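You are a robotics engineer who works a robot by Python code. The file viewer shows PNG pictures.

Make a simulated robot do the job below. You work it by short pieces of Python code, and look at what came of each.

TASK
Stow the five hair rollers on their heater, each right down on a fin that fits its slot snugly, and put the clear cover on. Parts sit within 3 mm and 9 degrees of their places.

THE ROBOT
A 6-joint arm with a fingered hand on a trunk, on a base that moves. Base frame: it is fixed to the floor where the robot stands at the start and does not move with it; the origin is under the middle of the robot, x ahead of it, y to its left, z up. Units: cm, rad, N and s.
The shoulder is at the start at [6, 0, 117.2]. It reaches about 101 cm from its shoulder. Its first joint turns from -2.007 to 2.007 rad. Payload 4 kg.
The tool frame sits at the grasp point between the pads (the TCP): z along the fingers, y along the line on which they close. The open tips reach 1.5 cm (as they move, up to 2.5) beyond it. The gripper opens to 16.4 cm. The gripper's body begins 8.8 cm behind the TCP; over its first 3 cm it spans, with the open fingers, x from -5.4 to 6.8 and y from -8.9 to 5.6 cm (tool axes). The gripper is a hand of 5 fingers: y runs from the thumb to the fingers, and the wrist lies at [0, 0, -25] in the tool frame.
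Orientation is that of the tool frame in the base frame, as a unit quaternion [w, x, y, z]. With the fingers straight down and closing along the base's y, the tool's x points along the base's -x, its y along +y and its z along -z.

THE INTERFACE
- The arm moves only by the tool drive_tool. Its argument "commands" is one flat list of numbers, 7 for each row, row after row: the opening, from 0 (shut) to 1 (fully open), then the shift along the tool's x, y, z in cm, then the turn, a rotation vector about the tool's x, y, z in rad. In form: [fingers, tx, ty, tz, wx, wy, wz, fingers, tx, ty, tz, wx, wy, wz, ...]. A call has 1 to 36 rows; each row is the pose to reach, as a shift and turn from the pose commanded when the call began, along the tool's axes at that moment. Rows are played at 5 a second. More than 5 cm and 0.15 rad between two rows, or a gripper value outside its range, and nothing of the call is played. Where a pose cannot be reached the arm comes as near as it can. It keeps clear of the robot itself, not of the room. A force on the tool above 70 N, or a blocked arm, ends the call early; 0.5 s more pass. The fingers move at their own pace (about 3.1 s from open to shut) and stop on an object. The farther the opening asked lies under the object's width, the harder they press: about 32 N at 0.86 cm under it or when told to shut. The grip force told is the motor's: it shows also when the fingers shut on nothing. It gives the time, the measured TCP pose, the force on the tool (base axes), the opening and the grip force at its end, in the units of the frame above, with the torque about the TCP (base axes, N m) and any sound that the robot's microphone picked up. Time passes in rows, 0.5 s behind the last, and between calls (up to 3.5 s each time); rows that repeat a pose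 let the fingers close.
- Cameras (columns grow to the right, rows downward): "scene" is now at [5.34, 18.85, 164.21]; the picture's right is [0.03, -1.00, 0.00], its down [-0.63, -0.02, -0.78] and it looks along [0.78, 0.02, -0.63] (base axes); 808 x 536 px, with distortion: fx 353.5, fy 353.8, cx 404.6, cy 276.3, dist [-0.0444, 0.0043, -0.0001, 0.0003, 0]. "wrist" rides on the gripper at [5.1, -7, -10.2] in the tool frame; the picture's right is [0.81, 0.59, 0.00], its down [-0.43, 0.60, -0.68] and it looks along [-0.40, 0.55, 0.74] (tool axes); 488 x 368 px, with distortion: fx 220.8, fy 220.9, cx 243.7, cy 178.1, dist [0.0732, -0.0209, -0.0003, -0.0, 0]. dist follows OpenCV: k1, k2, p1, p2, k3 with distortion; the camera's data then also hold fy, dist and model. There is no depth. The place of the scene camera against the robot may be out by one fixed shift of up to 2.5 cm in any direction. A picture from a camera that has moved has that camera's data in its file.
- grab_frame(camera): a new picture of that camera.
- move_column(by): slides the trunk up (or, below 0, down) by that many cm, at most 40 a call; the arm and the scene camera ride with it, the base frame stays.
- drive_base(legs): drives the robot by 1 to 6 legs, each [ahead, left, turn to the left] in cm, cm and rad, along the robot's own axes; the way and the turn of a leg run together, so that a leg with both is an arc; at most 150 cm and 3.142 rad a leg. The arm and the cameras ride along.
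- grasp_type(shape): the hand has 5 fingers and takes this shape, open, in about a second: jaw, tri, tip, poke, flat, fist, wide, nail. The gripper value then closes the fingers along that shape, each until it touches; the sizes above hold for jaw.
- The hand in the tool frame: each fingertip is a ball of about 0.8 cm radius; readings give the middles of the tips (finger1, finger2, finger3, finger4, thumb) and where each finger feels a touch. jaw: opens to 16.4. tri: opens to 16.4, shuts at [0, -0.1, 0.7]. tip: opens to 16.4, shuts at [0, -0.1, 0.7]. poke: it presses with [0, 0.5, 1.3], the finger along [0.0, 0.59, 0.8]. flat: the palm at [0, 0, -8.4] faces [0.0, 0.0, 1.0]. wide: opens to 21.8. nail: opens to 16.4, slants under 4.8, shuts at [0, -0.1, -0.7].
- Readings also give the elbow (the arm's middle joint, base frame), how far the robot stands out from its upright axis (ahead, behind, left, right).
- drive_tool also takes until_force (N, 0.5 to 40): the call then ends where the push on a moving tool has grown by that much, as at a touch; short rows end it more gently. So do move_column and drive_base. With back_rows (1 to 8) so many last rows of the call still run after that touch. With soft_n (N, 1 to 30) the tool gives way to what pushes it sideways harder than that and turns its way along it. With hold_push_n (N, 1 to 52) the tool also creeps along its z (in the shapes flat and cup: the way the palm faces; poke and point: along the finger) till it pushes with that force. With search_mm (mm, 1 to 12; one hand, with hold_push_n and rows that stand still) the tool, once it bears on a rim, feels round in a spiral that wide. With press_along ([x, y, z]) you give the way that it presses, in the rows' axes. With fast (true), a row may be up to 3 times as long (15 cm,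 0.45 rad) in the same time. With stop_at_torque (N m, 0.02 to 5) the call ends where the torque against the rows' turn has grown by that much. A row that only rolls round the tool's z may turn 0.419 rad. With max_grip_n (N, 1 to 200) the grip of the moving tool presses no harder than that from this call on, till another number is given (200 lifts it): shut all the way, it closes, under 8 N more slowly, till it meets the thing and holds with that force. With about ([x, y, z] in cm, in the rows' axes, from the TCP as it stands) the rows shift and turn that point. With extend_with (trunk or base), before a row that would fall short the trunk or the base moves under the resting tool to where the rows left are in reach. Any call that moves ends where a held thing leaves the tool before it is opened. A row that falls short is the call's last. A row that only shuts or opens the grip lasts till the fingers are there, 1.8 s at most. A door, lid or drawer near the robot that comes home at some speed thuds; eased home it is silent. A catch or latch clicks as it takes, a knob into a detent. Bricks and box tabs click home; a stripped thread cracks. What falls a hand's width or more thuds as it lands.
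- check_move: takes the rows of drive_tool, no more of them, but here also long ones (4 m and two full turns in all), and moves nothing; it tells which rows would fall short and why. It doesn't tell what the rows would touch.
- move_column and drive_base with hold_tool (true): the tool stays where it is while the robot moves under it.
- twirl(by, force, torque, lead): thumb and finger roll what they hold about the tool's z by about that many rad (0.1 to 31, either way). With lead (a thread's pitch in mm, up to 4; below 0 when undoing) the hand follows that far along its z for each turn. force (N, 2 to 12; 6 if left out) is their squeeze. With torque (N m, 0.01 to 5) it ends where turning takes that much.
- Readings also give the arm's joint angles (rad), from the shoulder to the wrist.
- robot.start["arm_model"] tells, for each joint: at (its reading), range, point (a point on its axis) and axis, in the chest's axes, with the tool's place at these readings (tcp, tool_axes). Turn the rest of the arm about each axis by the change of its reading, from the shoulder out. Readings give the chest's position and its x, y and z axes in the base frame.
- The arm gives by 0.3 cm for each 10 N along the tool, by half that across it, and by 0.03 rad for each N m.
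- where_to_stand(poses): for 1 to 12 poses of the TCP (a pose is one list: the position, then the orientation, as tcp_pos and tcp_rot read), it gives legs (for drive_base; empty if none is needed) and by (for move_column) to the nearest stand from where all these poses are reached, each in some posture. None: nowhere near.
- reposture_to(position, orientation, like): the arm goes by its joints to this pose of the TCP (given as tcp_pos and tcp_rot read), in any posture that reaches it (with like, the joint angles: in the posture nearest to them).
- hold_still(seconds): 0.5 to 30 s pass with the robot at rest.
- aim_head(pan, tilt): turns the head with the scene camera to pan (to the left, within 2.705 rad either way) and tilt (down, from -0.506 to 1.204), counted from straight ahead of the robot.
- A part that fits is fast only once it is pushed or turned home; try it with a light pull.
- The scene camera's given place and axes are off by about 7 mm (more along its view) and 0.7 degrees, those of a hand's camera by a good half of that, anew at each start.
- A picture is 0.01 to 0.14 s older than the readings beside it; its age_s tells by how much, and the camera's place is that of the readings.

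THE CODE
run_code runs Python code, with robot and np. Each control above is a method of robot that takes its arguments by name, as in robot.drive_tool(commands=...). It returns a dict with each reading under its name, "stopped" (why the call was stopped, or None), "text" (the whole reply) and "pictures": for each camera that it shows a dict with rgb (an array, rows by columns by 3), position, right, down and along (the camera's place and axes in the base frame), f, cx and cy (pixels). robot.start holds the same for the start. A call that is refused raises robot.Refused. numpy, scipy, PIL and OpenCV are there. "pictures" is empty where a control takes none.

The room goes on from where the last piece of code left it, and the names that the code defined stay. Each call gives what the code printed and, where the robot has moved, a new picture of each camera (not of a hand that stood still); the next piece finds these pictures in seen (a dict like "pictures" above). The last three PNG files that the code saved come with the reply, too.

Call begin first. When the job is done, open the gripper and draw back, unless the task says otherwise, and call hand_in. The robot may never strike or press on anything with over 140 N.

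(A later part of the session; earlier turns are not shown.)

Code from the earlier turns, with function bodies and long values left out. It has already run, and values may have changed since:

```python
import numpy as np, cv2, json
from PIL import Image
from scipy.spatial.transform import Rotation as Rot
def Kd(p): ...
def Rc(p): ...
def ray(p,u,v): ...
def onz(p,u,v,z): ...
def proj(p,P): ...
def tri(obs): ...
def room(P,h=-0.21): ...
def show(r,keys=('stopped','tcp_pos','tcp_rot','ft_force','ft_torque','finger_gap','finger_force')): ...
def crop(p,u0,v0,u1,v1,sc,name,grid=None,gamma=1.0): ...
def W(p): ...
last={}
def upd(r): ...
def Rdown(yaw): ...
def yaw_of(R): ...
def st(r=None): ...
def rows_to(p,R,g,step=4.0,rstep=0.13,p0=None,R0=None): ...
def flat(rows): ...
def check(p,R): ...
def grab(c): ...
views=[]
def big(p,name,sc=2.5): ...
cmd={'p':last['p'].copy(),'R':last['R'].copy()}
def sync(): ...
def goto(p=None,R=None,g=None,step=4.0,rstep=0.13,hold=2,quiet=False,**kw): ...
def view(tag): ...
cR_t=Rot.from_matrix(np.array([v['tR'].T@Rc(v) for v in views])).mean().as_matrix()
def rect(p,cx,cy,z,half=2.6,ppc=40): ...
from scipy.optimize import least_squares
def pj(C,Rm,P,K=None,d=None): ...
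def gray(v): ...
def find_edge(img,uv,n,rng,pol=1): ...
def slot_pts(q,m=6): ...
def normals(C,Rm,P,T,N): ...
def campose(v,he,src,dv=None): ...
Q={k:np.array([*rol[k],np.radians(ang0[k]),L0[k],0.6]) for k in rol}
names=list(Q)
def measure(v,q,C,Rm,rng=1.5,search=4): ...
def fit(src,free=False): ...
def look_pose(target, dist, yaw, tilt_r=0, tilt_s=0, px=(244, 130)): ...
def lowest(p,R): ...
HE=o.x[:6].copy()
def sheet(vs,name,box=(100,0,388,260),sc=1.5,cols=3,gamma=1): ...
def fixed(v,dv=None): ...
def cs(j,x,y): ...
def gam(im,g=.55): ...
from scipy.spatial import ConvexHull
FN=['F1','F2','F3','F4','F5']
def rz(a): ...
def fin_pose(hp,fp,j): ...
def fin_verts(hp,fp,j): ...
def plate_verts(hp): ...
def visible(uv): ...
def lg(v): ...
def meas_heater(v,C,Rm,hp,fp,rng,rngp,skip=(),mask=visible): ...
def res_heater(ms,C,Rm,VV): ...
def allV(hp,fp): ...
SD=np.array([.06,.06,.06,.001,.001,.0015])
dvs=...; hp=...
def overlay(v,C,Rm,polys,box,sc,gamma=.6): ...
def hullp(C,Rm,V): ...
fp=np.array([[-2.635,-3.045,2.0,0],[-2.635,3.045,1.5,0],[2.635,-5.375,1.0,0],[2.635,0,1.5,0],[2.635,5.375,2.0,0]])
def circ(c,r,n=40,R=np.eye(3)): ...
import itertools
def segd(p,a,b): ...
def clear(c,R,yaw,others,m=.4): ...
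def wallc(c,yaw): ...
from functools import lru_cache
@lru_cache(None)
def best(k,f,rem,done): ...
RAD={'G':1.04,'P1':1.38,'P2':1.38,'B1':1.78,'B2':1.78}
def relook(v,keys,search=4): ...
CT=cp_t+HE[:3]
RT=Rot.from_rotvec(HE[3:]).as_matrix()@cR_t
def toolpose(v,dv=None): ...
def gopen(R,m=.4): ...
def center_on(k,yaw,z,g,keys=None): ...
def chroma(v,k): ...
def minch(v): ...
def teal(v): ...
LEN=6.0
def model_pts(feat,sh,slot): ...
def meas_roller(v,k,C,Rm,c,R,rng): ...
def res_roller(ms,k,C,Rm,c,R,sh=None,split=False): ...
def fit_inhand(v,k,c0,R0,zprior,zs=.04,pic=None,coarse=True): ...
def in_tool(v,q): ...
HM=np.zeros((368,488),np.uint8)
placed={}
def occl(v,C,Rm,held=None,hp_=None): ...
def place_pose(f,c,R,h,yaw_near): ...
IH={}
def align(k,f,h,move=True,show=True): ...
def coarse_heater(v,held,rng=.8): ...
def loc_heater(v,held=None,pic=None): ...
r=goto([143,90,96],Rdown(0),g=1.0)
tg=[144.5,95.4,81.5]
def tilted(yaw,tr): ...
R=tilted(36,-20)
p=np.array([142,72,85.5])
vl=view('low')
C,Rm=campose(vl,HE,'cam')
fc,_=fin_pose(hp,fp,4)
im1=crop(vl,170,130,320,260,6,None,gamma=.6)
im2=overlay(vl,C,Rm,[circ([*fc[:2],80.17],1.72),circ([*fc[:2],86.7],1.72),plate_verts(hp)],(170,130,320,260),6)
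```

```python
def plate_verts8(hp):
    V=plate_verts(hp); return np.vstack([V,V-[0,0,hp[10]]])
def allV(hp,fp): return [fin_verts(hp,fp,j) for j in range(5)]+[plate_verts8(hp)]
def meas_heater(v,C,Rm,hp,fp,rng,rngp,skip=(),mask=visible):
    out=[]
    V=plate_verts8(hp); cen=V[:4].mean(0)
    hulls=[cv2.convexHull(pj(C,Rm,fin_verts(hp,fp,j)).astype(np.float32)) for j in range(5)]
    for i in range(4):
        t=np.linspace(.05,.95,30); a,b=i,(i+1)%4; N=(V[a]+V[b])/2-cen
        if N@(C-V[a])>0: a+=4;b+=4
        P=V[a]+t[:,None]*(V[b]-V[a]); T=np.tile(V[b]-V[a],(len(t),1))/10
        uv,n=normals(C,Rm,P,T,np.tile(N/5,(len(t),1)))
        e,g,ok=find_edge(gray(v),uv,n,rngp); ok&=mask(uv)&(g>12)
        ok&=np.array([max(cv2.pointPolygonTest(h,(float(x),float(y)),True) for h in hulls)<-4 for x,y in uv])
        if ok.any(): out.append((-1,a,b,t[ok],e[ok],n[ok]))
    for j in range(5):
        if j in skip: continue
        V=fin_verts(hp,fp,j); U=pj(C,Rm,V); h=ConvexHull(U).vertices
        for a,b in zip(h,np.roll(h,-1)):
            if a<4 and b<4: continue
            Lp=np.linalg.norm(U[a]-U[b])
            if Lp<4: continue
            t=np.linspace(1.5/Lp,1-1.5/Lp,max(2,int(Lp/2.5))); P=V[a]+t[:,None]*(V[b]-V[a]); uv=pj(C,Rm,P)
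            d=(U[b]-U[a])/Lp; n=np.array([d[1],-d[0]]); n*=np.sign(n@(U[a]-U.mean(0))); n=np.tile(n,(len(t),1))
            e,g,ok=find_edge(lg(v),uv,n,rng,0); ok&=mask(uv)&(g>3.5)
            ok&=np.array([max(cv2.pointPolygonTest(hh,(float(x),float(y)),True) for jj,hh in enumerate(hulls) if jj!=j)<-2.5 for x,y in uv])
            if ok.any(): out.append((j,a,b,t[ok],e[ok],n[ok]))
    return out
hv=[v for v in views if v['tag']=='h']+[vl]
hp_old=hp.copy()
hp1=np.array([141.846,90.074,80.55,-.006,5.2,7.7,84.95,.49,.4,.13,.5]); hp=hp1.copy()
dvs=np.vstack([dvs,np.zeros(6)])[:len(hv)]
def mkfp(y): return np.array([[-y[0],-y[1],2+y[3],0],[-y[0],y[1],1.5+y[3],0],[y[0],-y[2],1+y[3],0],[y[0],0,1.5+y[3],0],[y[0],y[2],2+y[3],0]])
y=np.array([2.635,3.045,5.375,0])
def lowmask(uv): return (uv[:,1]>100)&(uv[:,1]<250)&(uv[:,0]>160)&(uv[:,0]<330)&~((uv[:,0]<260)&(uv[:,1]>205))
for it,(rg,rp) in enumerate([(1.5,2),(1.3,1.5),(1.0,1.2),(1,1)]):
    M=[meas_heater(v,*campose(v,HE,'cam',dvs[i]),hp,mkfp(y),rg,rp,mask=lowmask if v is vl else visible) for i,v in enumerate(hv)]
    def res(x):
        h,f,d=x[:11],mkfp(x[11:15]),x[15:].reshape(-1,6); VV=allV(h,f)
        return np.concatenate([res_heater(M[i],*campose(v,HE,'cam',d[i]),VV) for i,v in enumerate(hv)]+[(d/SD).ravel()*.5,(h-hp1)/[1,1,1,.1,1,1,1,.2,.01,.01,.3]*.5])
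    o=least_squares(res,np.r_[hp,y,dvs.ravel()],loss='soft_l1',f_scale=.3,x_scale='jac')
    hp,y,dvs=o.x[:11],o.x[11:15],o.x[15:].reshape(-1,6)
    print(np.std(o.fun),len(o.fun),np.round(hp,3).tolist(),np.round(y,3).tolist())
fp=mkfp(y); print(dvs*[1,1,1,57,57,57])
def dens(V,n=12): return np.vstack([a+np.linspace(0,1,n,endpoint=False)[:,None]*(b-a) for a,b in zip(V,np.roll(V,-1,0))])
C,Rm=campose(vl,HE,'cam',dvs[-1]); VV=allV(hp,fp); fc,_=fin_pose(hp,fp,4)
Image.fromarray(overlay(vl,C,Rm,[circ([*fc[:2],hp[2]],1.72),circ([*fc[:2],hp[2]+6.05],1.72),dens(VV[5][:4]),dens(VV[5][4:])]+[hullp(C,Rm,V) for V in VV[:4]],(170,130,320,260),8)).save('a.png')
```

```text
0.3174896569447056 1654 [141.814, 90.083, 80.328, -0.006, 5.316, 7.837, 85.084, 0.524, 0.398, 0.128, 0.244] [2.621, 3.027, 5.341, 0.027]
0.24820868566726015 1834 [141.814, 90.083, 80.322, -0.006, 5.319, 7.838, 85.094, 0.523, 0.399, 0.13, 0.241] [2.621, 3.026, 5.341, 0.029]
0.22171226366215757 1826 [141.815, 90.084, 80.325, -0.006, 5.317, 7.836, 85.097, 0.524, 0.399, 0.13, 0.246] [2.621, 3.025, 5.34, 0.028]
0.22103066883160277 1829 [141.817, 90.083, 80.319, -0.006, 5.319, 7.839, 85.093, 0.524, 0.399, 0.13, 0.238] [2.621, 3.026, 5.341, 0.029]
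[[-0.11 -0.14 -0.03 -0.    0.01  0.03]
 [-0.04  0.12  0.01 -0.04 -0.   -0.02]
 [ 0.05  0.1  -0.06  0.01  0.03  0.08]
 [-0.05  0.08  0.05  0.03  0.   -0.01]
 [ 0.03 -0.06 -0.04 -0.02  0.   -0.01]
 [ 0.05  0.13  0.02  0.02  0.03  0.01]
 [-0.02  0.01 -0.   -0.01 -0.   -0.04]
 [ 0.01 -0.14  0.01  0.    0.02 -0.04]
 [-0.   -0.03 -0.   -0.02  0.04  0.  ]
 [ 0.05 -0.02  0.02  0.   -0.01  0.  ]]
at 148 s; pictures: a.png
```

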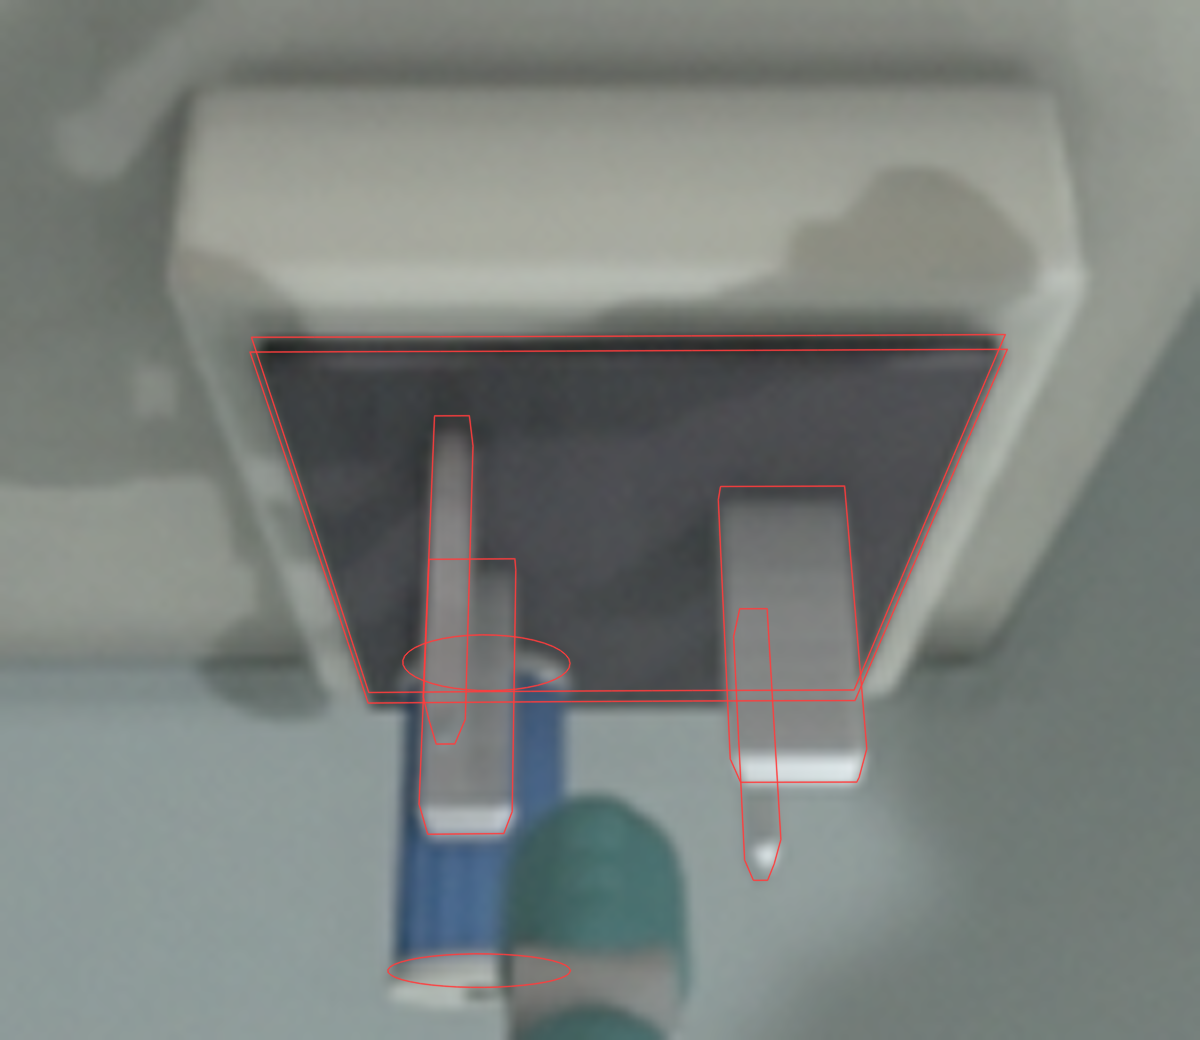

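```python
ZP=80.6
def clear(c,R,yaw,others,m=.4):
    d=9
    for ang,r0,r1 in [(-90,R+.8+m,R+1.9+m),(126,R+.8+m,R+1.9+m),(54,R+.8+m,R+1.9+m),(-162,9,12),(-18,9,12)]:
        u=np.array([np.cos(np.radians(ang+yaw)),np.sin(np.radians(ang+yaw))])
        for o_,ro in others: d=min(d,segd(np.array(o_[:2]),c[:2]+u*r0,c[:2]+u*r1)-.9-ro)
    return d
FC={k:fin_pose(hp,fp,j) for j,k in enumerate(FN)}
@lru_cache(None)
def best(k,f,rem,done):
    b=(-9,); free=[ff for ff in FN if ff!=f and ff not in [d[1] for d in done]]
    for yg in range(-200,41,3):
        c1=clear(Q[k],RAD[k],yg,[(Q[o_],RAD[o_]) for o_ in rem])
        d=(np.degrees(FC[f][1]-Q[k][3])+90)%180-90
        for dd in (d,d-180,d+180):
            yp=yg+dd
            if not -200<yp<100: continue
            c2=clear(FC[f][0],RAD[k],yp,[(FC[ff][0],RAD[kk]) for kk,ff in done]+[(FC[ff][0],.7) for ff in free]); w=wallc(FC[f][0],yp)
            sc=min(c1,c2,w-3,1.0)+.03*min(c1,1.5)+.03*min(c2,1.5)-abs(yp+10)*.0006-abs(dd)*.0003
            if sc>b[0]: b=(sc,k,f,yg,round(yp,1),round(c1,2),round(c2,2),round(w,1))
    return b
def replan(done):
    left=[k for k in names if k not in done]; outs=[]
    for pp in (('F2','F4'),('F4','F2')):
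        asg={'B1':'F5','B2':'F1','P1':pp[0],'P2':pp[1],'G':'F3'}
        if any(asg[k]!=f for k,f in done.items()): continue
        for od in itertools.permutations(left):
            L=[best(k,asg[k],tuple(sorted(od[i+1:])),tuple(sorted([(kk,asg[kk]) for kk in od[:i]]+list(done.items())))) for i,k in enumerate(od)]
            outs.append((min(l[0] for l in L)+.2*sum(l[0] for l in L),L))
    outs.sort(key=lambda x:-x[0])
    for s_,L in outs[:3]:
        print(round(s_,2)); [print('   ',[x if isinstance(x,str) else float(x) for x in l[1:]]) for l in L]
replan({'B1':'F5'})
goto([142,70,96],Rdown(20)); goto([144,23,92],Rdown(-45),hold=3)
v=view('g'); qq=relook(v,['B2','G','P1','P2'])
```

```text
1.5
    ['G', 'F3', -188.0, 3.5, 1.03, 1.48, 24.2]
    ['B2', 'F1', -134.0, -199.5, 1.39, 0.97, 10.7]
    ['P1', 'F2', -41.0, 30.2, 1.65, 0.76, 10.4]
    ['P2', 'F4', -173.0, -94.2, 9.0, 0.91, 4.5]
1.49
    ['B2', 'F1', 10.0, -55.5, 0.94, 0.92, 11.7]
    ['G', 'F3', -26.0, -14.5, 0.88, 0.96, 22.0]
    ['P1', 'F2', -41.0, 30.2, 1.65, 0.76, 10.4]
    ['P2', 'F4', -173.0, -94.2, 9.0, 0.91, 4.5]
1.2
    ['G', 'F3', -188.0, 3.5, 1.03, 1.48, 24.2]
    ['B2', 'F1', -134.0, -199.5, 1.39, 0.97, 10.7]
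    ['P1', 'F4', -71.0, -89.8, 0.56, 0.7, 4.7]
    ['P2', 'F2', -137.0, 31.8, 9.0, 0.81, 10.1]
stop None | p [142.17  69.91  96.07] yaw 20.2 z [0.004, -0.001, -1.0] F [-0.85  0.63  0.4 ] gap 16.34 gf 0.1 J [-0.36  0.49  0.    2.14 -0.01  0.5  -1.55]
stop None | p [144.04  23.16  92.14] yaw -45.0 z [0.001, -0.002, -1.0] F [-0.31  0.96 -0.2 ] gap 16.34 gf 0.1 J [ 0.64  0.74  0.    1.81 -0.    0.59 -1.42]
B2 d [ 0.06 -0.09] da -0.3 rms 0.04 18
G d [ 0.06 -0.1 ] da 1.7 rms 0.05 18
P1 d [ 0.05 -0.1 ] da -0.2 rms 0.09 18
P2 d [ 0.05 -0.1 ] da 0.4 rms 0.09 18
at 154 s; pictures: scene, wrist
```

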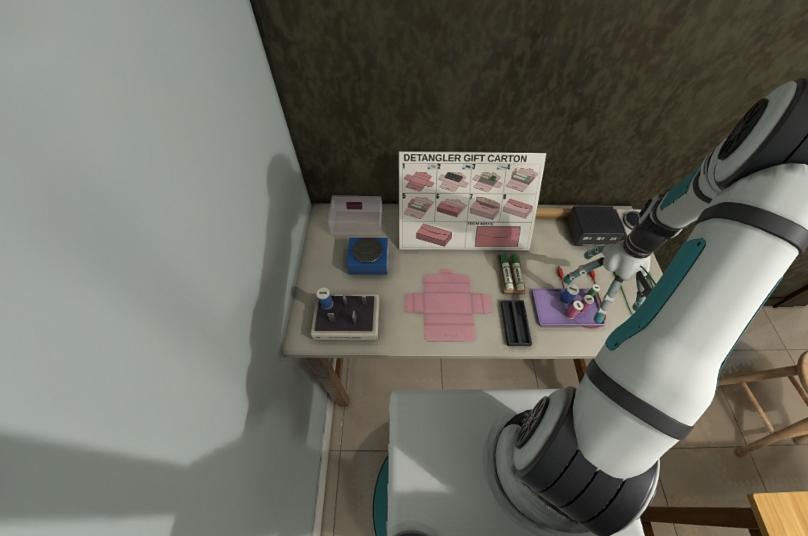

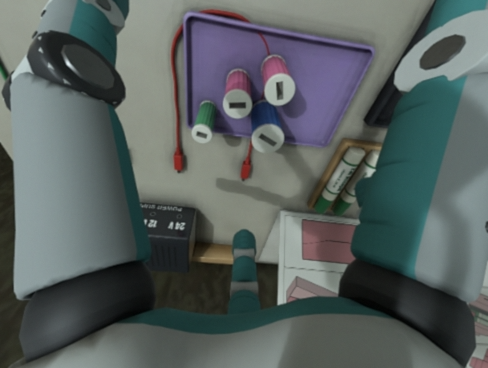

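```python
AIM=np.array([.05,.13,-.8])
def pregrasp(k,yaw):
    goto([*Q[k][:2],90],Rdown(yaw),g=gopen(RAD[k]),hold=5,quiet=True)
    goto([*Q[k][:2],85],Rdown(yaw),hold=3,step=2,until_force=4)
    v=view('g'); q=relook(v,[k])[k]; assert np.hypot(*(q[:2]-Q[k][:2]))<.4
    c,R=in_tool(v,q); p,Rt=toolpose(v)
    goto(cmd['p']+Rt@(c-AIM)*[1,1,0]+[0,0,-1],hold=2,step=1,quiet=True)
    r=goto(cmd['p']+[0,0,(Rt@(c-AIM))[2]+1],step=.8,hold=3,until_force=3); assert not r['stopped']
    v=view('g'); c,R=in_tool(v,q); pics=[]; c,R=fit_inhand(v,k,c,R,c[2],zs=.3,pic=pics); p,Rt=toolpose(v)
    if np.hypot(*(c-AIM)[:2])>.07: goto(cmd['p']+Rt@(c-AIM)*[1,1,0],hold=2); c=c-Rt.T@(Rt@(c-AIM)*[1,1,0])
    IH[k]=(c,R); return pics
def grip(k,pics):
    r=goto(g=0.0,hold=6,max_grip_n=7,quiet=True); r=goto(hold=3,max_grip_n=16); print(r['fingertips'],r.get('touch'))
    v=view('g'); IH[k]=fit_inhand(v,k,*IH[k],IH[k][0][2],zs=.3,pic=pics)
    goto(cmd['p']+[0,0,2],step=.7,hold=1,quiet=True); goto(cmd['p']+[0,0,12],step=3,hold=2)
    v=view('g'); IH[k]=fit_inhand(v,k,*IH[k],IH[k][0][2],zs=.3,pic=pics)
    Image.fromarray(np.hstack(pics)).save('a.png')
pics=pregrasp('B2',10); grip('B2',pics)
```

```text
stop None | p [148.06  26.17  85.16] yaw 9.7 z [0.002, 0.0, -1.0] F [-0.67  0.26  0.7 ] gap 4.33 gf 0.1 J [ 0.55  0.92  0.    1.69  0.01  0.52 -2.3 ]
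B2 d [-0.02 -0.01] da -1.0 rms 0.18 18
stop None | p [148.21  26.15  81.63] yaw 9.7 z [0.002, 0.0, -1.0] F [ 0.24 -0.15 -0.9 ] gap 4.33 gf 0.1 J [ 0.55  1.01  0.    1.65  0.01  0.48 -2.29]
top [0.179, 0.043, -0.857] bottom [0.193, 0.022, 5.142] tilt deg [ 0.14 -0.2 ] slot 125.4 rms 0.27 [22, 35, 16, 6, 6, 6, 11] [-0.18, 0.0, 0.0, 0.11, -0.89, 0.18, 0.19]
stop None | p [148.06  26.03  81.5 ] yaw 9.7 z [0.002, 0.0, -1.0] F [-0.36 -0.69  0.2 ] gap 4.33 gf 0.1 J [ 0.55  1.01  0.    1.65  0.01  0.48 -2.3 ]
stop None | p [148.06  26.03  81.49] yaw 9.7 z [0.002, 0.0, -1.0] F [0. 0. 1.] gap 3.05 gf 15.2 J [ 0.55  1.01  0.    1.65  0.01  0.48 -2.3 ]
[[9.82, -3.2, 0.09], [1.33, 1.79, 0.66], [-1.27, 1.84, 0.55], [-9.49, -3.11, 0.33], [0.01, -2.09, 0.62]] [None, [1.06, 1.38, 0.53], [-1.02, 1.33, 0.58], None, [-0.15, -1.54, 0.57]]
top [0.046, 0.092, -1.074] bottom [0.102, -0.024, 4.924] tilt deg [ 0.53 -1.11] slot 122.9 rms 0.23 [22, 35, 16, 5, 9, 3, 9] [-0.15, 0.08, -0.02, 0.22, -0.06, -0.72, 0.07]
stop None | p [147.79  26.27  95.59] yaw 9.7 z [0.002, 0.0, -1.0] F [ 0.34 -0.13  0.6 ] gap 3.05 gf 16.0 J [ 0.55  0.69  0.    1.77  0.    0.68 -2.29]
top [0.037, 0.079, -1.082] bottom [0.068, -0.038, 4.917] tilt deg [ 0.3  -1.12] slot 122.5 rms 0.26 [22, 23, 16, 15, 20, 4, 12] [-0.14, -0.0, -0.04, 0.09, -0.14, -0.09, 0.28]
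at 169 s; pictures: scene, wrist, a.png
```

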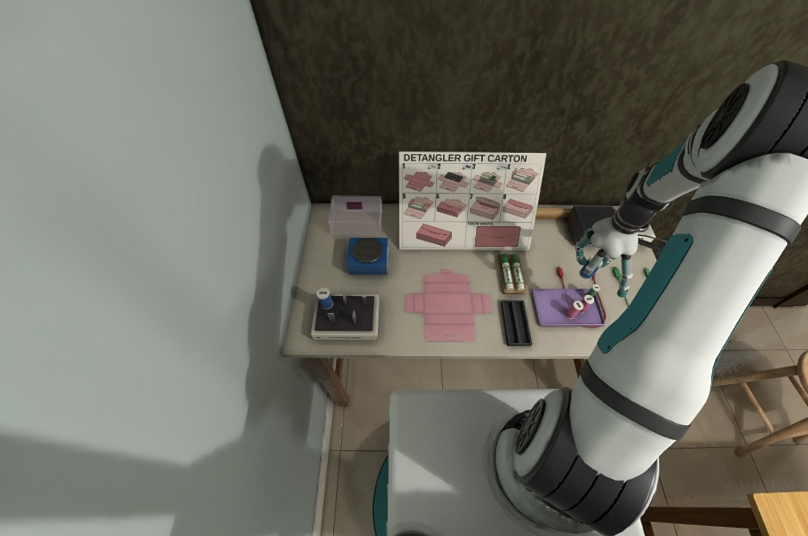

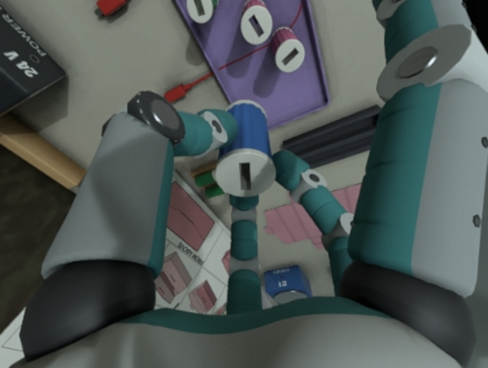

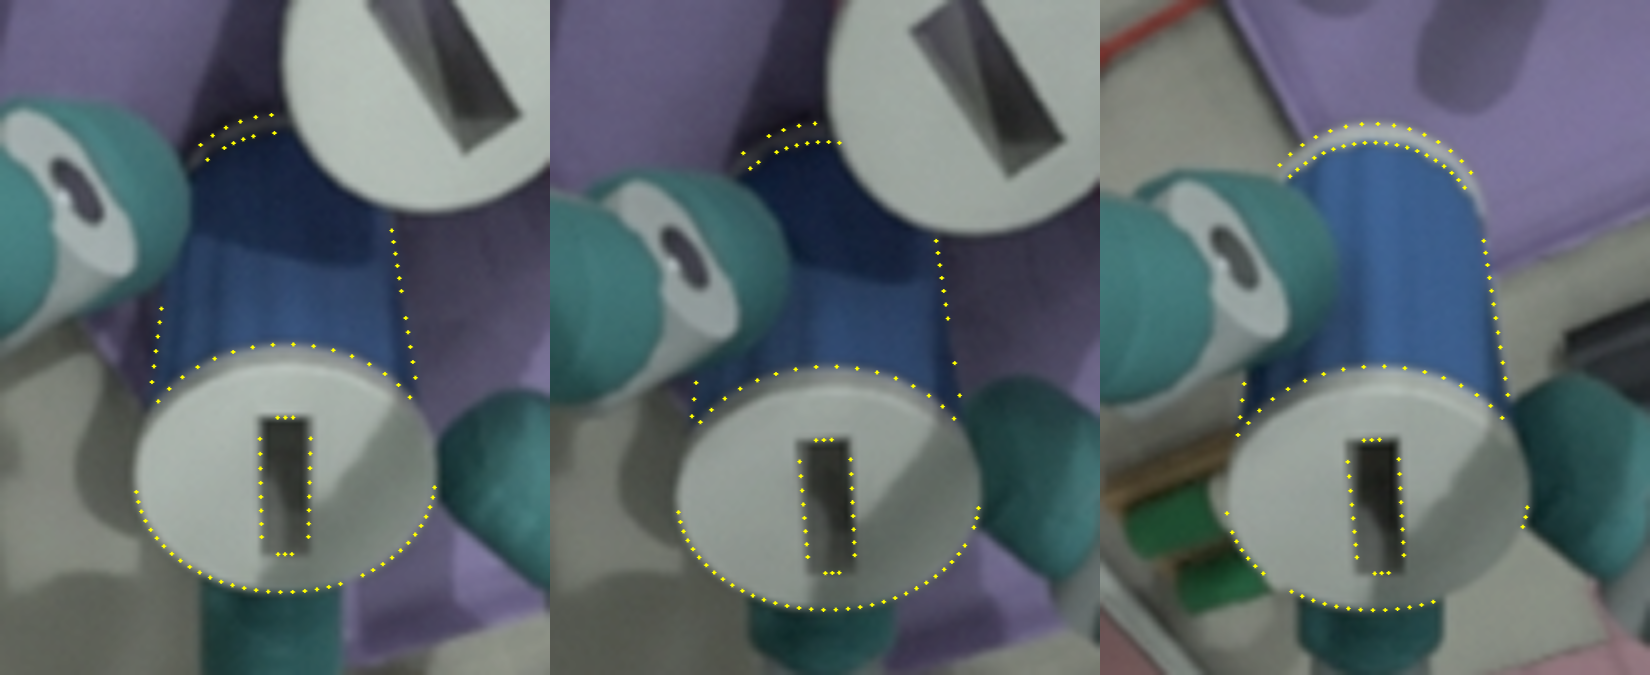

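```python
_occl=occl
def occl(v,C,Rm,held=None,hp_=None):
    h=hp.copy(); h[2]=ZP
    m=(HM|teal(v)).copy(); L=[]
    if held is not None:
        k,c,R=held; L.append(pj(CT,RT,np.vstack([circ(c,RAD[k],24,R),circ(c-LEN*R[:,2],RAD[k],24,R)])))
    for f,kk in placed.items():
        fc,_=fin_pose(hp,fp,FN.index(f)); P=np.vstack([circ([*fc[:2],ZP],RAD[kk],24),circ([*fc[:2],ZP+LEN+.1],RAD[kk],24)])
        cc=(P-C)@Rm
        if (cc[:,2]>0).all() and (np.hypot(cc[:,0],cc[:,1])/cc[:,2]).max()<1.9: L.append(pj(C,Rm,P))
    m2=np.zeros_like(m)
    for U in L: cv2.fillConvexPoly(m2,cv2.convexHull(np.round(U).astype(np.int32)),1)
    m|=cv2.dilate(m2,np.ones((7,7),np.uint8))
    def f(uv):
        ij=np.round(np.clip(uv,-1e4,1e4)).astype(int); ins=(ij[:,0]>3)&(ij[:,0]<484)&(ij[:,1]>3)&(ij[:,1]<364); ij=np.clip(ij,0,[487,367])
        return ins&(m[ij[:,1],ij[:,0]]==0)
    return f
def overlay(v,C,Rm,polys,box,sc,gamma=.6):
    im=crop(v,*box,sc,None,gamma=gamma).copy()
    for P in polys:
        if len(P)==8 and np.ptp(P[:,1])>10: P=P[:4]
        if len(P)<13: P=dens(P)
        U=(np.clip(pj(C,Rm,P),-3000,3000)-box[:2]+.5)*sc-.5
        cv2.polylines(im,[np.round(U*16).astype(np.int32)],True,(255,60,60),1,cv2.LINE_AA,4)
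    return im
def carry(k,f,yaw):
    p,R=place_pose(f,*IH[k],2.5,yaw); print(p,yaw_of(R))
    y0=yaw_of(cmd['R']); y0=y0-360 if y0>100 else y0
    goto([143,55,98],Rdown((y0+yaw)/2),quiet=True)
    goto([p[0],p[1],98],R,quiet=True); r=goto(p,R,step=1.5,hold=3,until_force=4); assert not r['stopped']
carry('B2','F1',-55)
align('B2','F1',.4,move=False)
```

```text
[139.15  87.    92.51] -57.89379461012963
stop None | p [139.03  87.19  92.33] yaw -57.9 z [0.019, 0.003, -1.0] F [-0.75  0.15 -0.3 ] gap 3.11 gf 15.4 J [-0.72  0.68  0.    1.93 -0.02  0.52  0.18]
top [0.036, 0.03, -1.113] bottom [0.049, 0.001, 4.887] tilt deg [ 0.13 -0.28] slot 122.1 rms 0.20 [22, 36, 15, 15, 20, 4, 13] [-0.15, 0.01, 0.0, 0.2, -0.2, -0.35, 0.0]
coarse [ 0.05 -0.05]
heater dv [-0.04, -0.046, 0.073, 0.021, -0.026, 0.026] sd [0.015, 0.014, 0.018] rms 0.13 edges [(0, 22), (5, 30), (2, 10)] fin pts 41
bottom - fin tip [0.078, 0.077, 2.432] tilt [-0.79  0.01] twist 0.23 | true-cmd [ 0.04  0.1  -0.1 ]
at 177 s; pictures: scene, wrist, a.png
```

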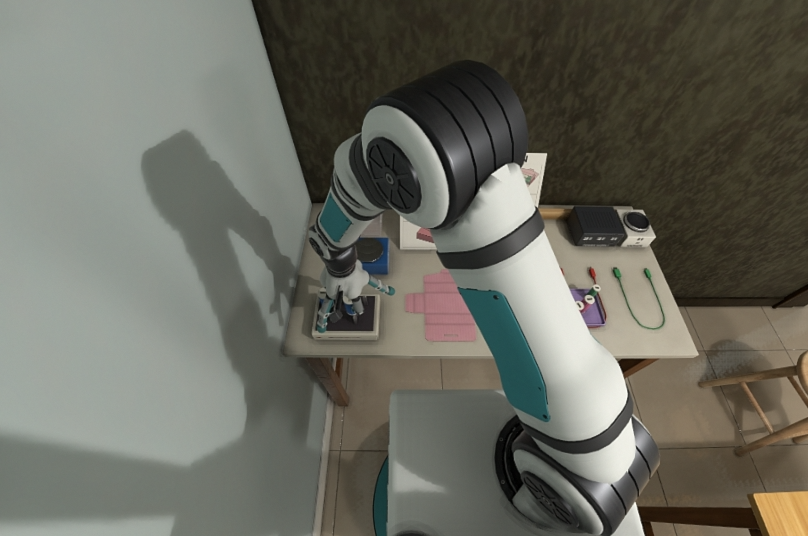

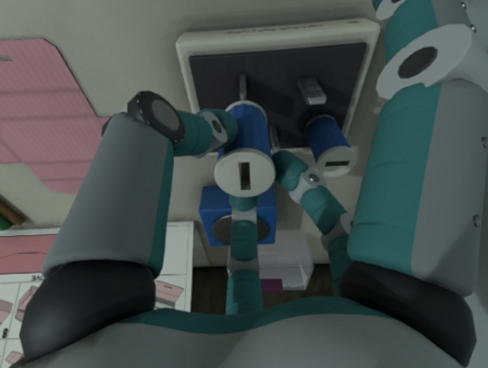

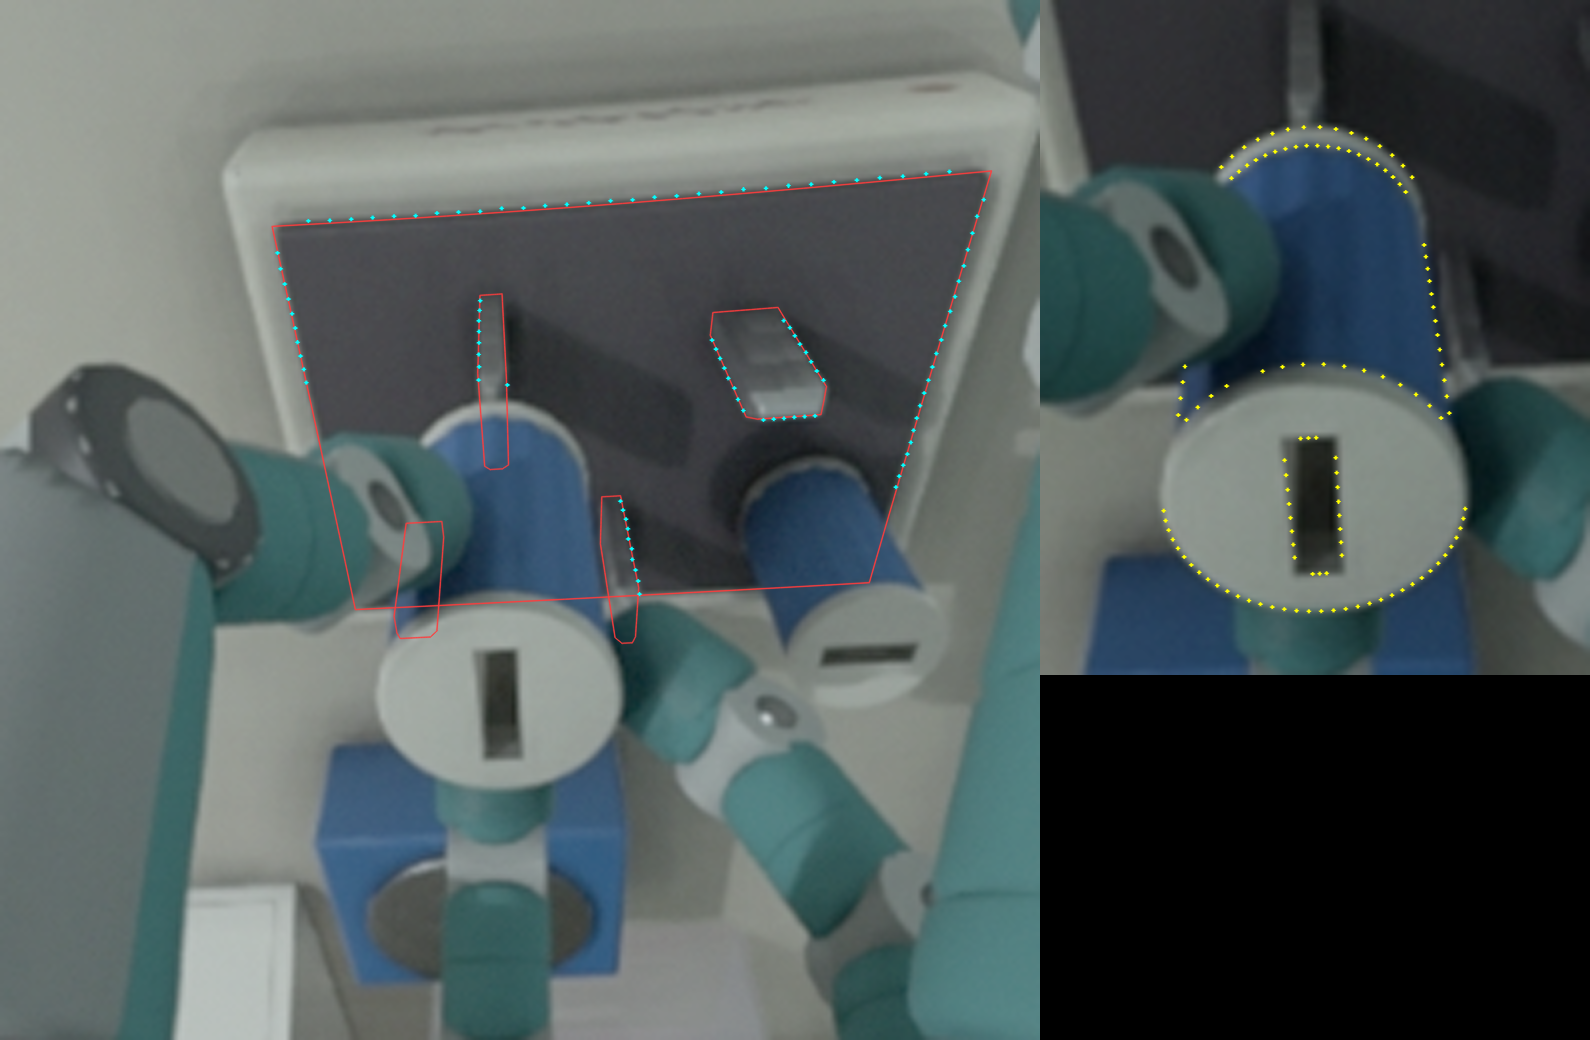

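```python
def insert(k,f):
    align(k,f,.6,show=False); e=align(k,f,.35,move=False,show=False)
    if np.hypot(*e[:2])>.04: 
        goto(cmd['p']-[e[0],e[1],0],hold=3); e=align(k,f,.35,move=False,show=False)
    free=(IH[k][0].copy(),IH[k][1].copy()); z=e[2]
    for tgt in (-1.0,-2.6,-5.0):
        r=goto(cmd['p']+[0,0,tgt-z],step=.2,hold=3,until_force=5 if tgt>-4 else 7); print('mean F',r.get('mean force'))
        e=align(k,f,0,move=False,show=tgt<-4 or bool(r['stopped'])); z=e[2]
        if r['stopped']: break
        if tgt>-4:
            db=cmd['R']@((IH[k][0]-LEN*IH[k][1][:,2])-(free[0]-LEN*free[1][:,2])); print('bottom pushed by',db)
            if np.hypot(*db[:2])>.06: goto(cmd['p']+np.clip(db,-.25,.25)*[1,1,0],hold=2)
    return z
z=insert('B2','F1')
```

```text
top [0.036, 0.032, -1.112] bottom [0.05, 0.002, 4.888] tilt deg [ 0.13 -0.29] slot 122.0 rms 0.23 [22, 36, 16, 15, 20, 4, 13] [-0.11, 0.01, 0.04, 0.19, -0.2, -0.2, -0.0]
coarse [ 0.05 -0.05]
heater dv [-0.038, -0.043, 0.068, 0.014, -0.025, 0.009] sd [0.015, 0.013, 0.018] rms 0.13 edges [(0, 22), (5, 30), (2, 10)] fin pts 40
bottom - fin tip [0.08, 0.08, 2.426] tilt [-0.77  0.02] twist 0.31 | true-cmd [ 0.04  0.1  -0.1 ]
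stop None | p [139.1   86.9   90.58] yaw -57.9 z [0.007, 0.001, -1.0] F [ 0.76  0.27 -0.1 ] gap 3.11 gf 15.8 J [-0.72  0.72  0.    1.92 -0.01  0.5   0.16]
top [0.037, 0.033, -1.114] bottom [0.056, 0.005, 4.886] tilt deg [ 0.18 -0.27] slot 122.2 rms 0.26 [22, 36, 15, 15, 20, 4, 12] [-0.1, 0.0, 0.08, 0.19, -0.21, -0.56, -0.1]
coarse [0.1 0.1]
heater dv [0.013, 0.12, 0.03, -0.011, -0.02, 0.034] sd [0.013, 0.012, 0.019] rms 0.14 edges [(0, 15), (5, 30), (2, 7)] fin pts 39
bottom - fin tip [0.023, -0.065, 0.559] tilt [-0.18 -0.  ] twist 0.11 | true-cmd [ 0.05  0.03 -0.15]
stop None | p [139.13  87.2   90.7 ] yaw -57.9 z [0.007, 0.001, -1.0] F [-0.11  0.49 -0.3 ] gap 3.11 gf 15.7 J [-0.72  0.72  0.    1.92 -0.01  0.5   0.17]
top [0.034, 0.032, -1.11] bottom [0.052, 0.003, 4.89] tilt deg [ 0.17 -0.28] slot 122.2 rms 0.26 [22, 36, 16, 15, 20, 4, 13] [-0.1, 0.01, 0.1, 0.19, -0.11, -0.55, -0.2]
coarse [ 0.15 -0.1 ]
heater dv [0.08, -0.086, -0.015, -0.027, -0.017, 0.045] sd [0.013, 0.013, 0.019] rms 0.11 edges [(0, 16), (5, 30), (2, 7)] fin pts 39
bottom - fin tip [0.019, 0.023, 0.64] tilt [-0.24 -0.05] twist 0.19 | true-cmd [ 0.06  0.06 -0.06]
stop None | p [139.05  86.95  88.92] yaw -57.9 z [0.007, 0.001, -1.0] F [ 0.46 -0.72  0.2 ] gap 3.06 gf 16.3 J [-0.72  0.76  0.    1.9  -0.01  0.47  0.17]
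mean F [-0.07, 0.02, -0.46]
top [0.032, -0.021, -1.092] bottom [0.1, 0.008, 4.908] tilt deg [0.65 0.28] slot 121.5 rms 0.27 [22, 36, 15, 15, 20, 4, 12] [-0.1, -0.0, 0.01, 0.1, -0.15, -0.45, -0.1]
coarse [0.2 0.1]
heater dv [0.114, 0.145, -0.021, -0.016, -0.024, 0.085] sd [0.013, 0.012, 0.027] rms 0.14 edges [(5, 28), (2, 5)] fin pts 35
bottom - fin tip [-0.009, -0.014, -1.039] tilt [-0.36 -0.78] twist 0.85 | true-cmd [ 0.06 -0.03 -0.08]
bottom pushed by [-0.02  0.04 -0.02]
stop None | p [139.08  86.91  87.35] yaw -58.5 z [0.005, 0.002, -1.0] F [-0.35  1.15  0.7 ] gap 3.08 gf 15.9 J [-0.72  0.79  0.    1.89 -0.01  0.45  0.17]
mean F [-0.21, 0.82, 0.06]
top [-0.029, -0.044, -1.112] bottom [0.162, 0.024, 4.884] tilt deg [1.82 0.66] slot 122.3 rms 0.29 [22, 35, 14, 15, 21, 4, 12] [-0.29, 0.0, 0.04, 0.2, -0.21, -0.49, -0.12]
coarse [ 0.15 -0.15]
heater dv [0.071, -0.106, -0.018, -0.008, -0.014, -0.072] sd [0.012, 0.011, 0.029] rms 0.15 edges [(5, 27), (2, 3)] fin pts 31
bottom - fin tip [0.001, 0.054, -2.561] tilt [ 0.05 -1.97] twist -0.44 | true-cmd [ 0.1  -0.02 -0.07]
bottom pushed by [-0.04  0.1   0.01]
stop None | p [139.11  87.08  87.35] yaw -58.5 z [0.006, -0.001, -1.0] F [ 0.44 -0.62 -0.8 ] gap 3.08 gf 16.2 J [-0.72  0.8   0.    1.89 -0.01  0.45  0.17]
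stop stopped in row 13: the force on the tool changed by as much as was asked; the commanded pose now lies on the row's line, as far along as the tool got | p [139.12  86.97  85.65] yaw -58.5 z [0.006, -0.001, -1.0] F [-0.02 -1.33  1.5 ] gap 3.12 gf 15.4 J [-0.72  0.84  0.    1.87 -0.01  0.43  0.18]
mean F None
top [0.018, -0.006, -1.143] bottom [0.046, -0.028, 4.857] tilt deg [ 0.26 -0.21] slot 121.8 rms 0.28 [22, 34, 16, 15, 19, 4, 13] [-0.11, -0.01, 0.09, 0.2, -0.1, -0.55, -0.4]
coarse [0.15 0.  ]
heater dv [0.026, -0.003, -0.013, 0.028, 0.012, 0.02] sd [0.01, 0.01, 0.026] rms 0.15 edges [(5, 26), (2, 5), (3, 1)] fin pts 36
bottom - fin tip [0.024, 0.037, -4.318] tilt [-0.06 -0.11] twist 0.06 | true-cmd [ 0.09  0.11 -0.02]
at 188 s; pictures: scene, wrist, a.png
```

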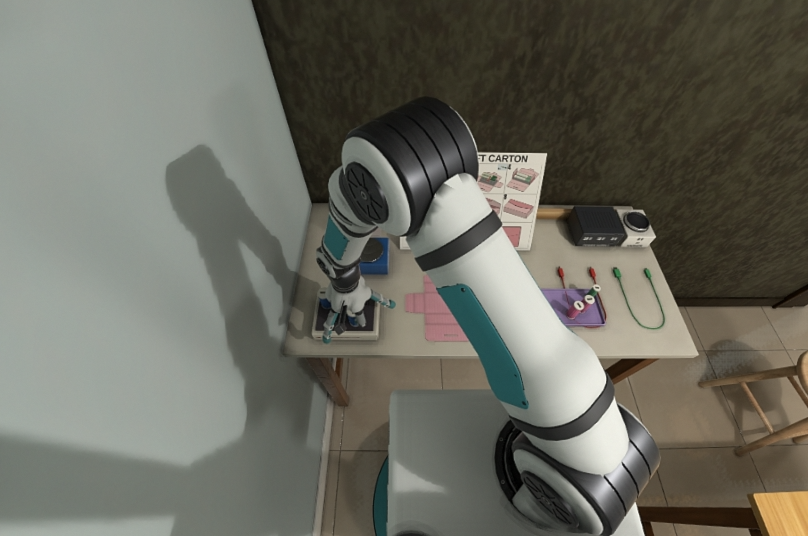

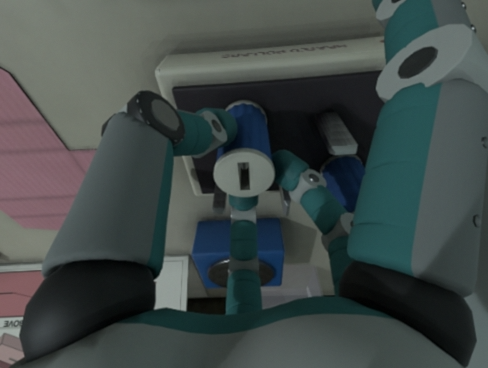

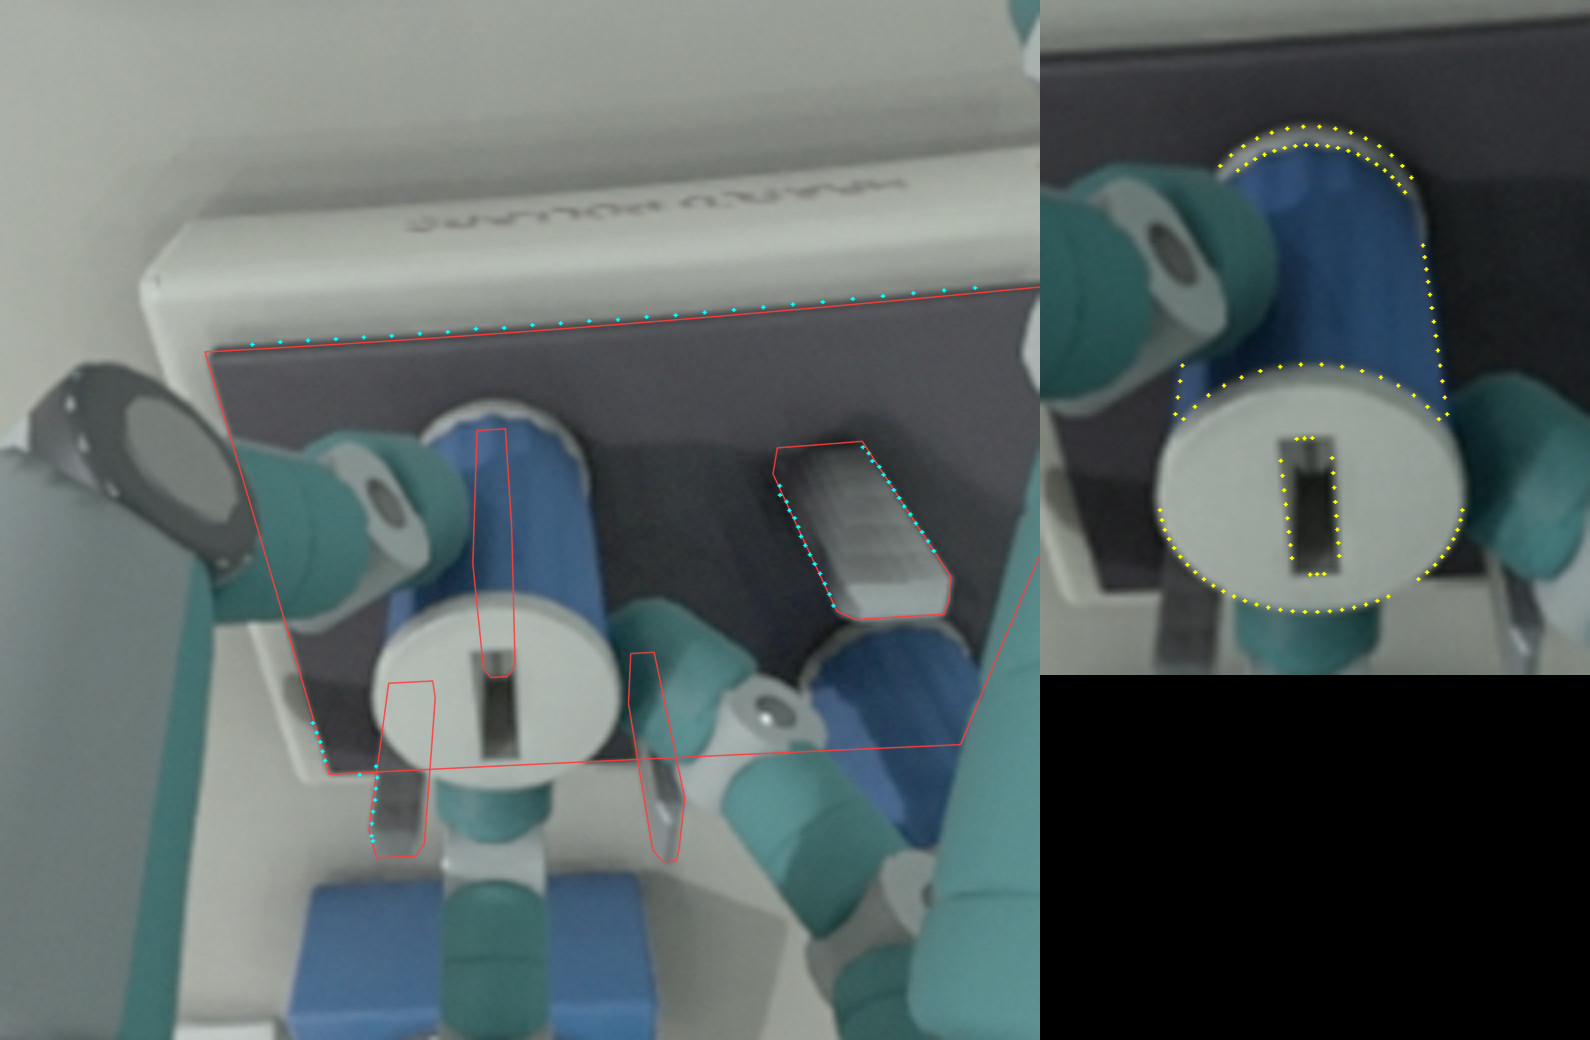

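```python
def release(k,f):
    r=goto(cmd['p']+[0,0,-.25],hold=4,quiet=True); print('press',r.get('mean force'),last['p'])
    v=view('p'); c,R=fit_inhand(v,k,*IH[k],IH[k][0][2],zs=1,coarse=False); p,Rt=toolpose(v); print('top z',(p+Rt@c)[2])
    goto(cmd['p']+[0,0,.25],hold=1,quiet=True)
    r=goto(g=gopen(RAD[k],.4),hold=5); placed[f]=k
    r=goto(cmd['p']+[0,0,3],step=.8,hold=1,until_force=4); assert not r['stopped']
    r=goto(cmd['p']+[0,0,7],hold=3); v=view('after'); big(v,'b.png',2)
release('B2','F1')
goto([146,40,97],Rdown(-26),quiet=True)
pics=pregrasp('G',-26); Image.fromarray(pics[0]).save('a.png')
```

```text
press [-0.77, -0.81, 8.35] [139.12  86.97  85.61]
top [0.031, 0.004, -1.191] bottom [0.057, -0.027, 4.809] tilt deg [ 0.25 -0.29] slot 121.8 rms 0.28 [22, 33, 16, 14, 20, 4, 13] [-0.11, 0.01, 0.1, 0.16, -0.08, -0.6, -0.29]
top z 86.79158224198697
stop None | p [139.05  87.15  85.55] yaw -58.5 z [0.009, 0.001, -1.0] F [-0.55  0.19 -0.6 ] gap 4.56 gf 0.2 J [-0.72  0.84  0.    1.87 -0.01  0.42  0.18]
stop None | p [139.09  87.05  88.62] yaw -58.5 z [0.009, 0.001, -1.0] F [0.32 0.89 0.3 ] gap 4.56 gf 0.1 J [-0.72  0.77  0.    1.9  -0.01  0.47  0.18]
stop None | p [138.93  87.12  95.66] yaw -58.5 z [0.009, 0.001, -1.0] F [-0.48  0.31 -0.3 ] gap 4.56 gf 0.1 J [-0.72  0.61  0.    1.94 -0.01  0.59  0.18]
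stop None | p [148.86  19.56  84.44] yaw -25.9 z [0.003, 0.006, -1.0] F [ 0.44 -0.62  0.3 ] gap 2.97 gf 0.0 J [ 0.64  1.02  0.    1.51  0.01  0.61 -1.77]
G d [-0.13 -0.02] da -0.6 rms 0.11 18
stop None | p [148.52  19.28  82.17] yaw -25.9 z [0.003, 0.006, -1.0] F [-0.19  0.88 -0.1 ] gap 2.97 gf 0.1 J [ 0.65  1.07  0.    1.49  0.01  0.59 -1.77]
top [0.028, 0.182, -0.418] bottom [0.024, 0.14, 5.581] tilt deg [-0.03 -0.4 ] slot 75.9 rms 0.24 [22, 36, 16, 14, 21, 4, 14] [-0.19, -0.0, 0.05, 0.36, -0.09, 0.26, 0.05]
at 206 s; pictures: scene, wrist, b.png, a.png
```

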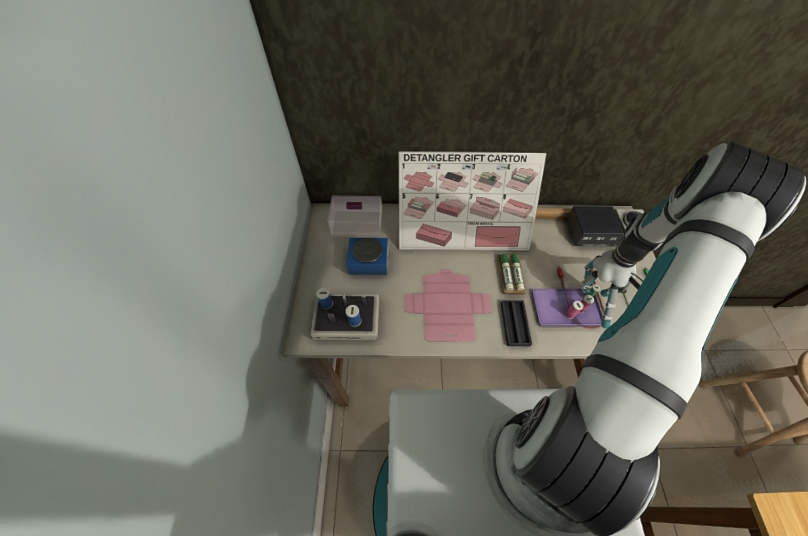

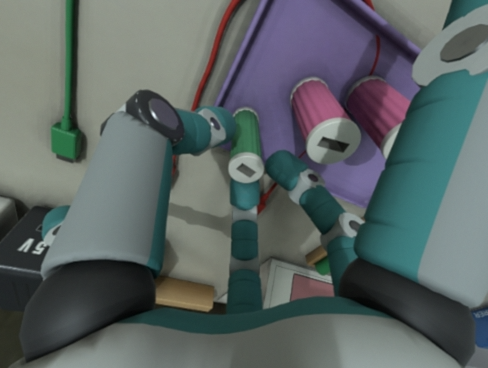

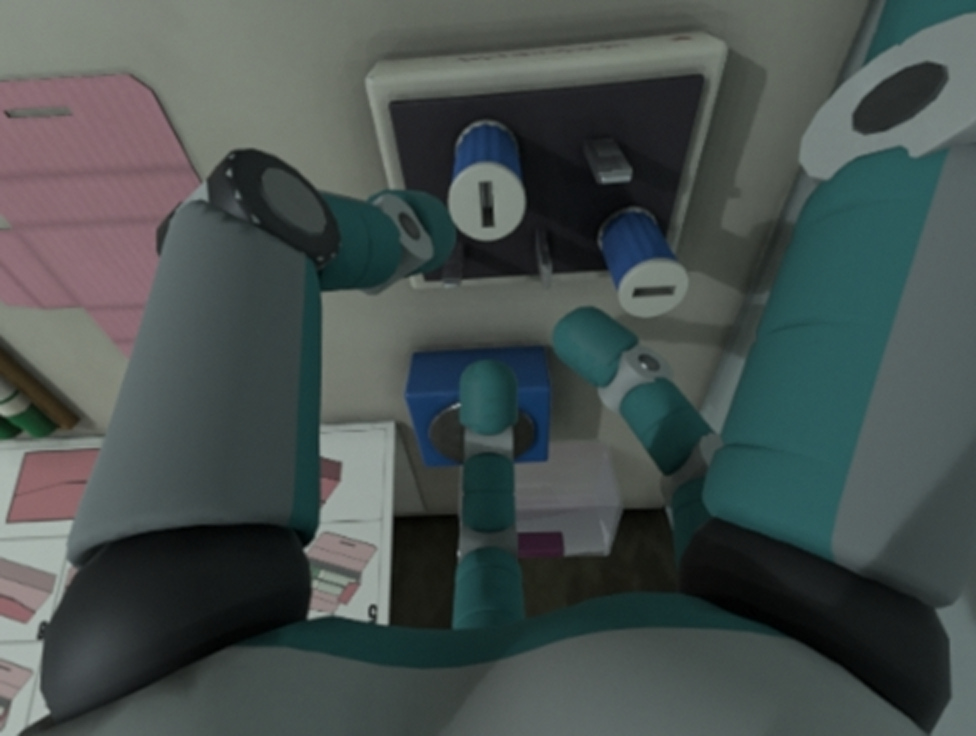

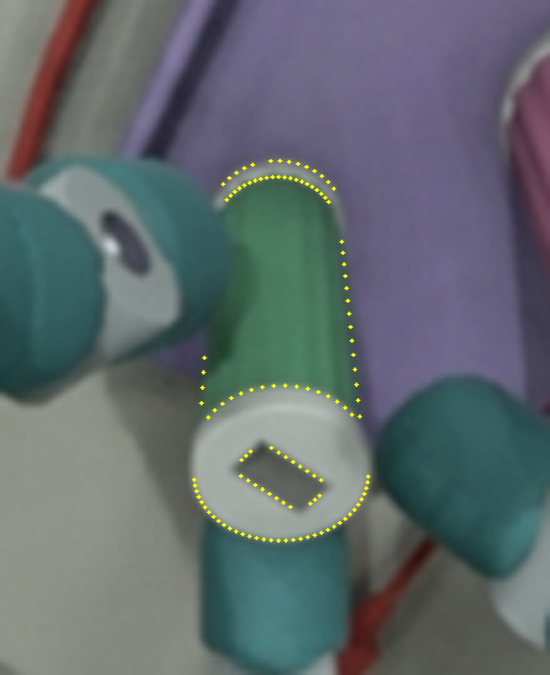

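```python
print(cmd['p'],last['p'])
goto(cmd['p']+[0,0,-.45],hold=2,until_force=3); IH['G']=(IH['G'][0]+[0,0,-.45],IH['G'][1])
grip('G',pics)
```

```text
[148.24  19.05  82.44] [148.52  19.28  82.17]
stop None | p [148.37  19.34  81.69] yaw -25.9 z [0.003, 0.006, -1.0] F [-0.03  0.61  0.1 ] gap 2.97 gf 0.1 J [ 0.65  1.08  0.    1.48  0.01  0.58 -1.77]
stop None | p [148.37  19.34  81.69] yaw -25.9 z [0.003, 0.006, -1.0] F [ 1.1   1.06 -0.3 ] gap 1.83 gf 16.1 J [ 0.65  1.08  0.    1.48  0.01  0.58 -1.77]
[[9.02, -2.91, 0.57], [0.87, 1.37, 0.66], [-0.89, 1.33, 0.54], [-8.87, -2.93, 0.48], [0.0, -1.52, 0.59]] [None, [0.59, 0.77, 0.67], [-0.58, 0.85, 0.66], None, [-0.02, -0.96, 0.54]]
top [0.058, -0.048, -1.031] bottom [0.067, 0.035, 4.969] tilt deg [0.09 0.79] slot 77.7 rms 0.20 [22, 36, 15, 15, 22, 1, 10] [-0.15, 0.0, 0.0, 0.09, -0.0, 0.51, 0.09]
stop None | p [148.46  18.92  95.77] yaw -25.9 z [0.003, 0.006, -1.0] F [-0.08 -0.12 -0.1 ] gap 1.83 gf 16.3 J [ 0.65  0.79  0.    1.59  0.01  0.77 -1.77]
top [0.049, -0.037, -1.017] bottom [0.069, 0.013, 4.982] tilt deg [0.19 0.48] slot 77.0 rms 0.20 [22, 36, 14, 16, 22, 0, 10] [-0.17, -0.0, 0.01, 0.01, 0.0, None, 0.22]
at 213 s; pictures: scene, wrist, a.png
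```

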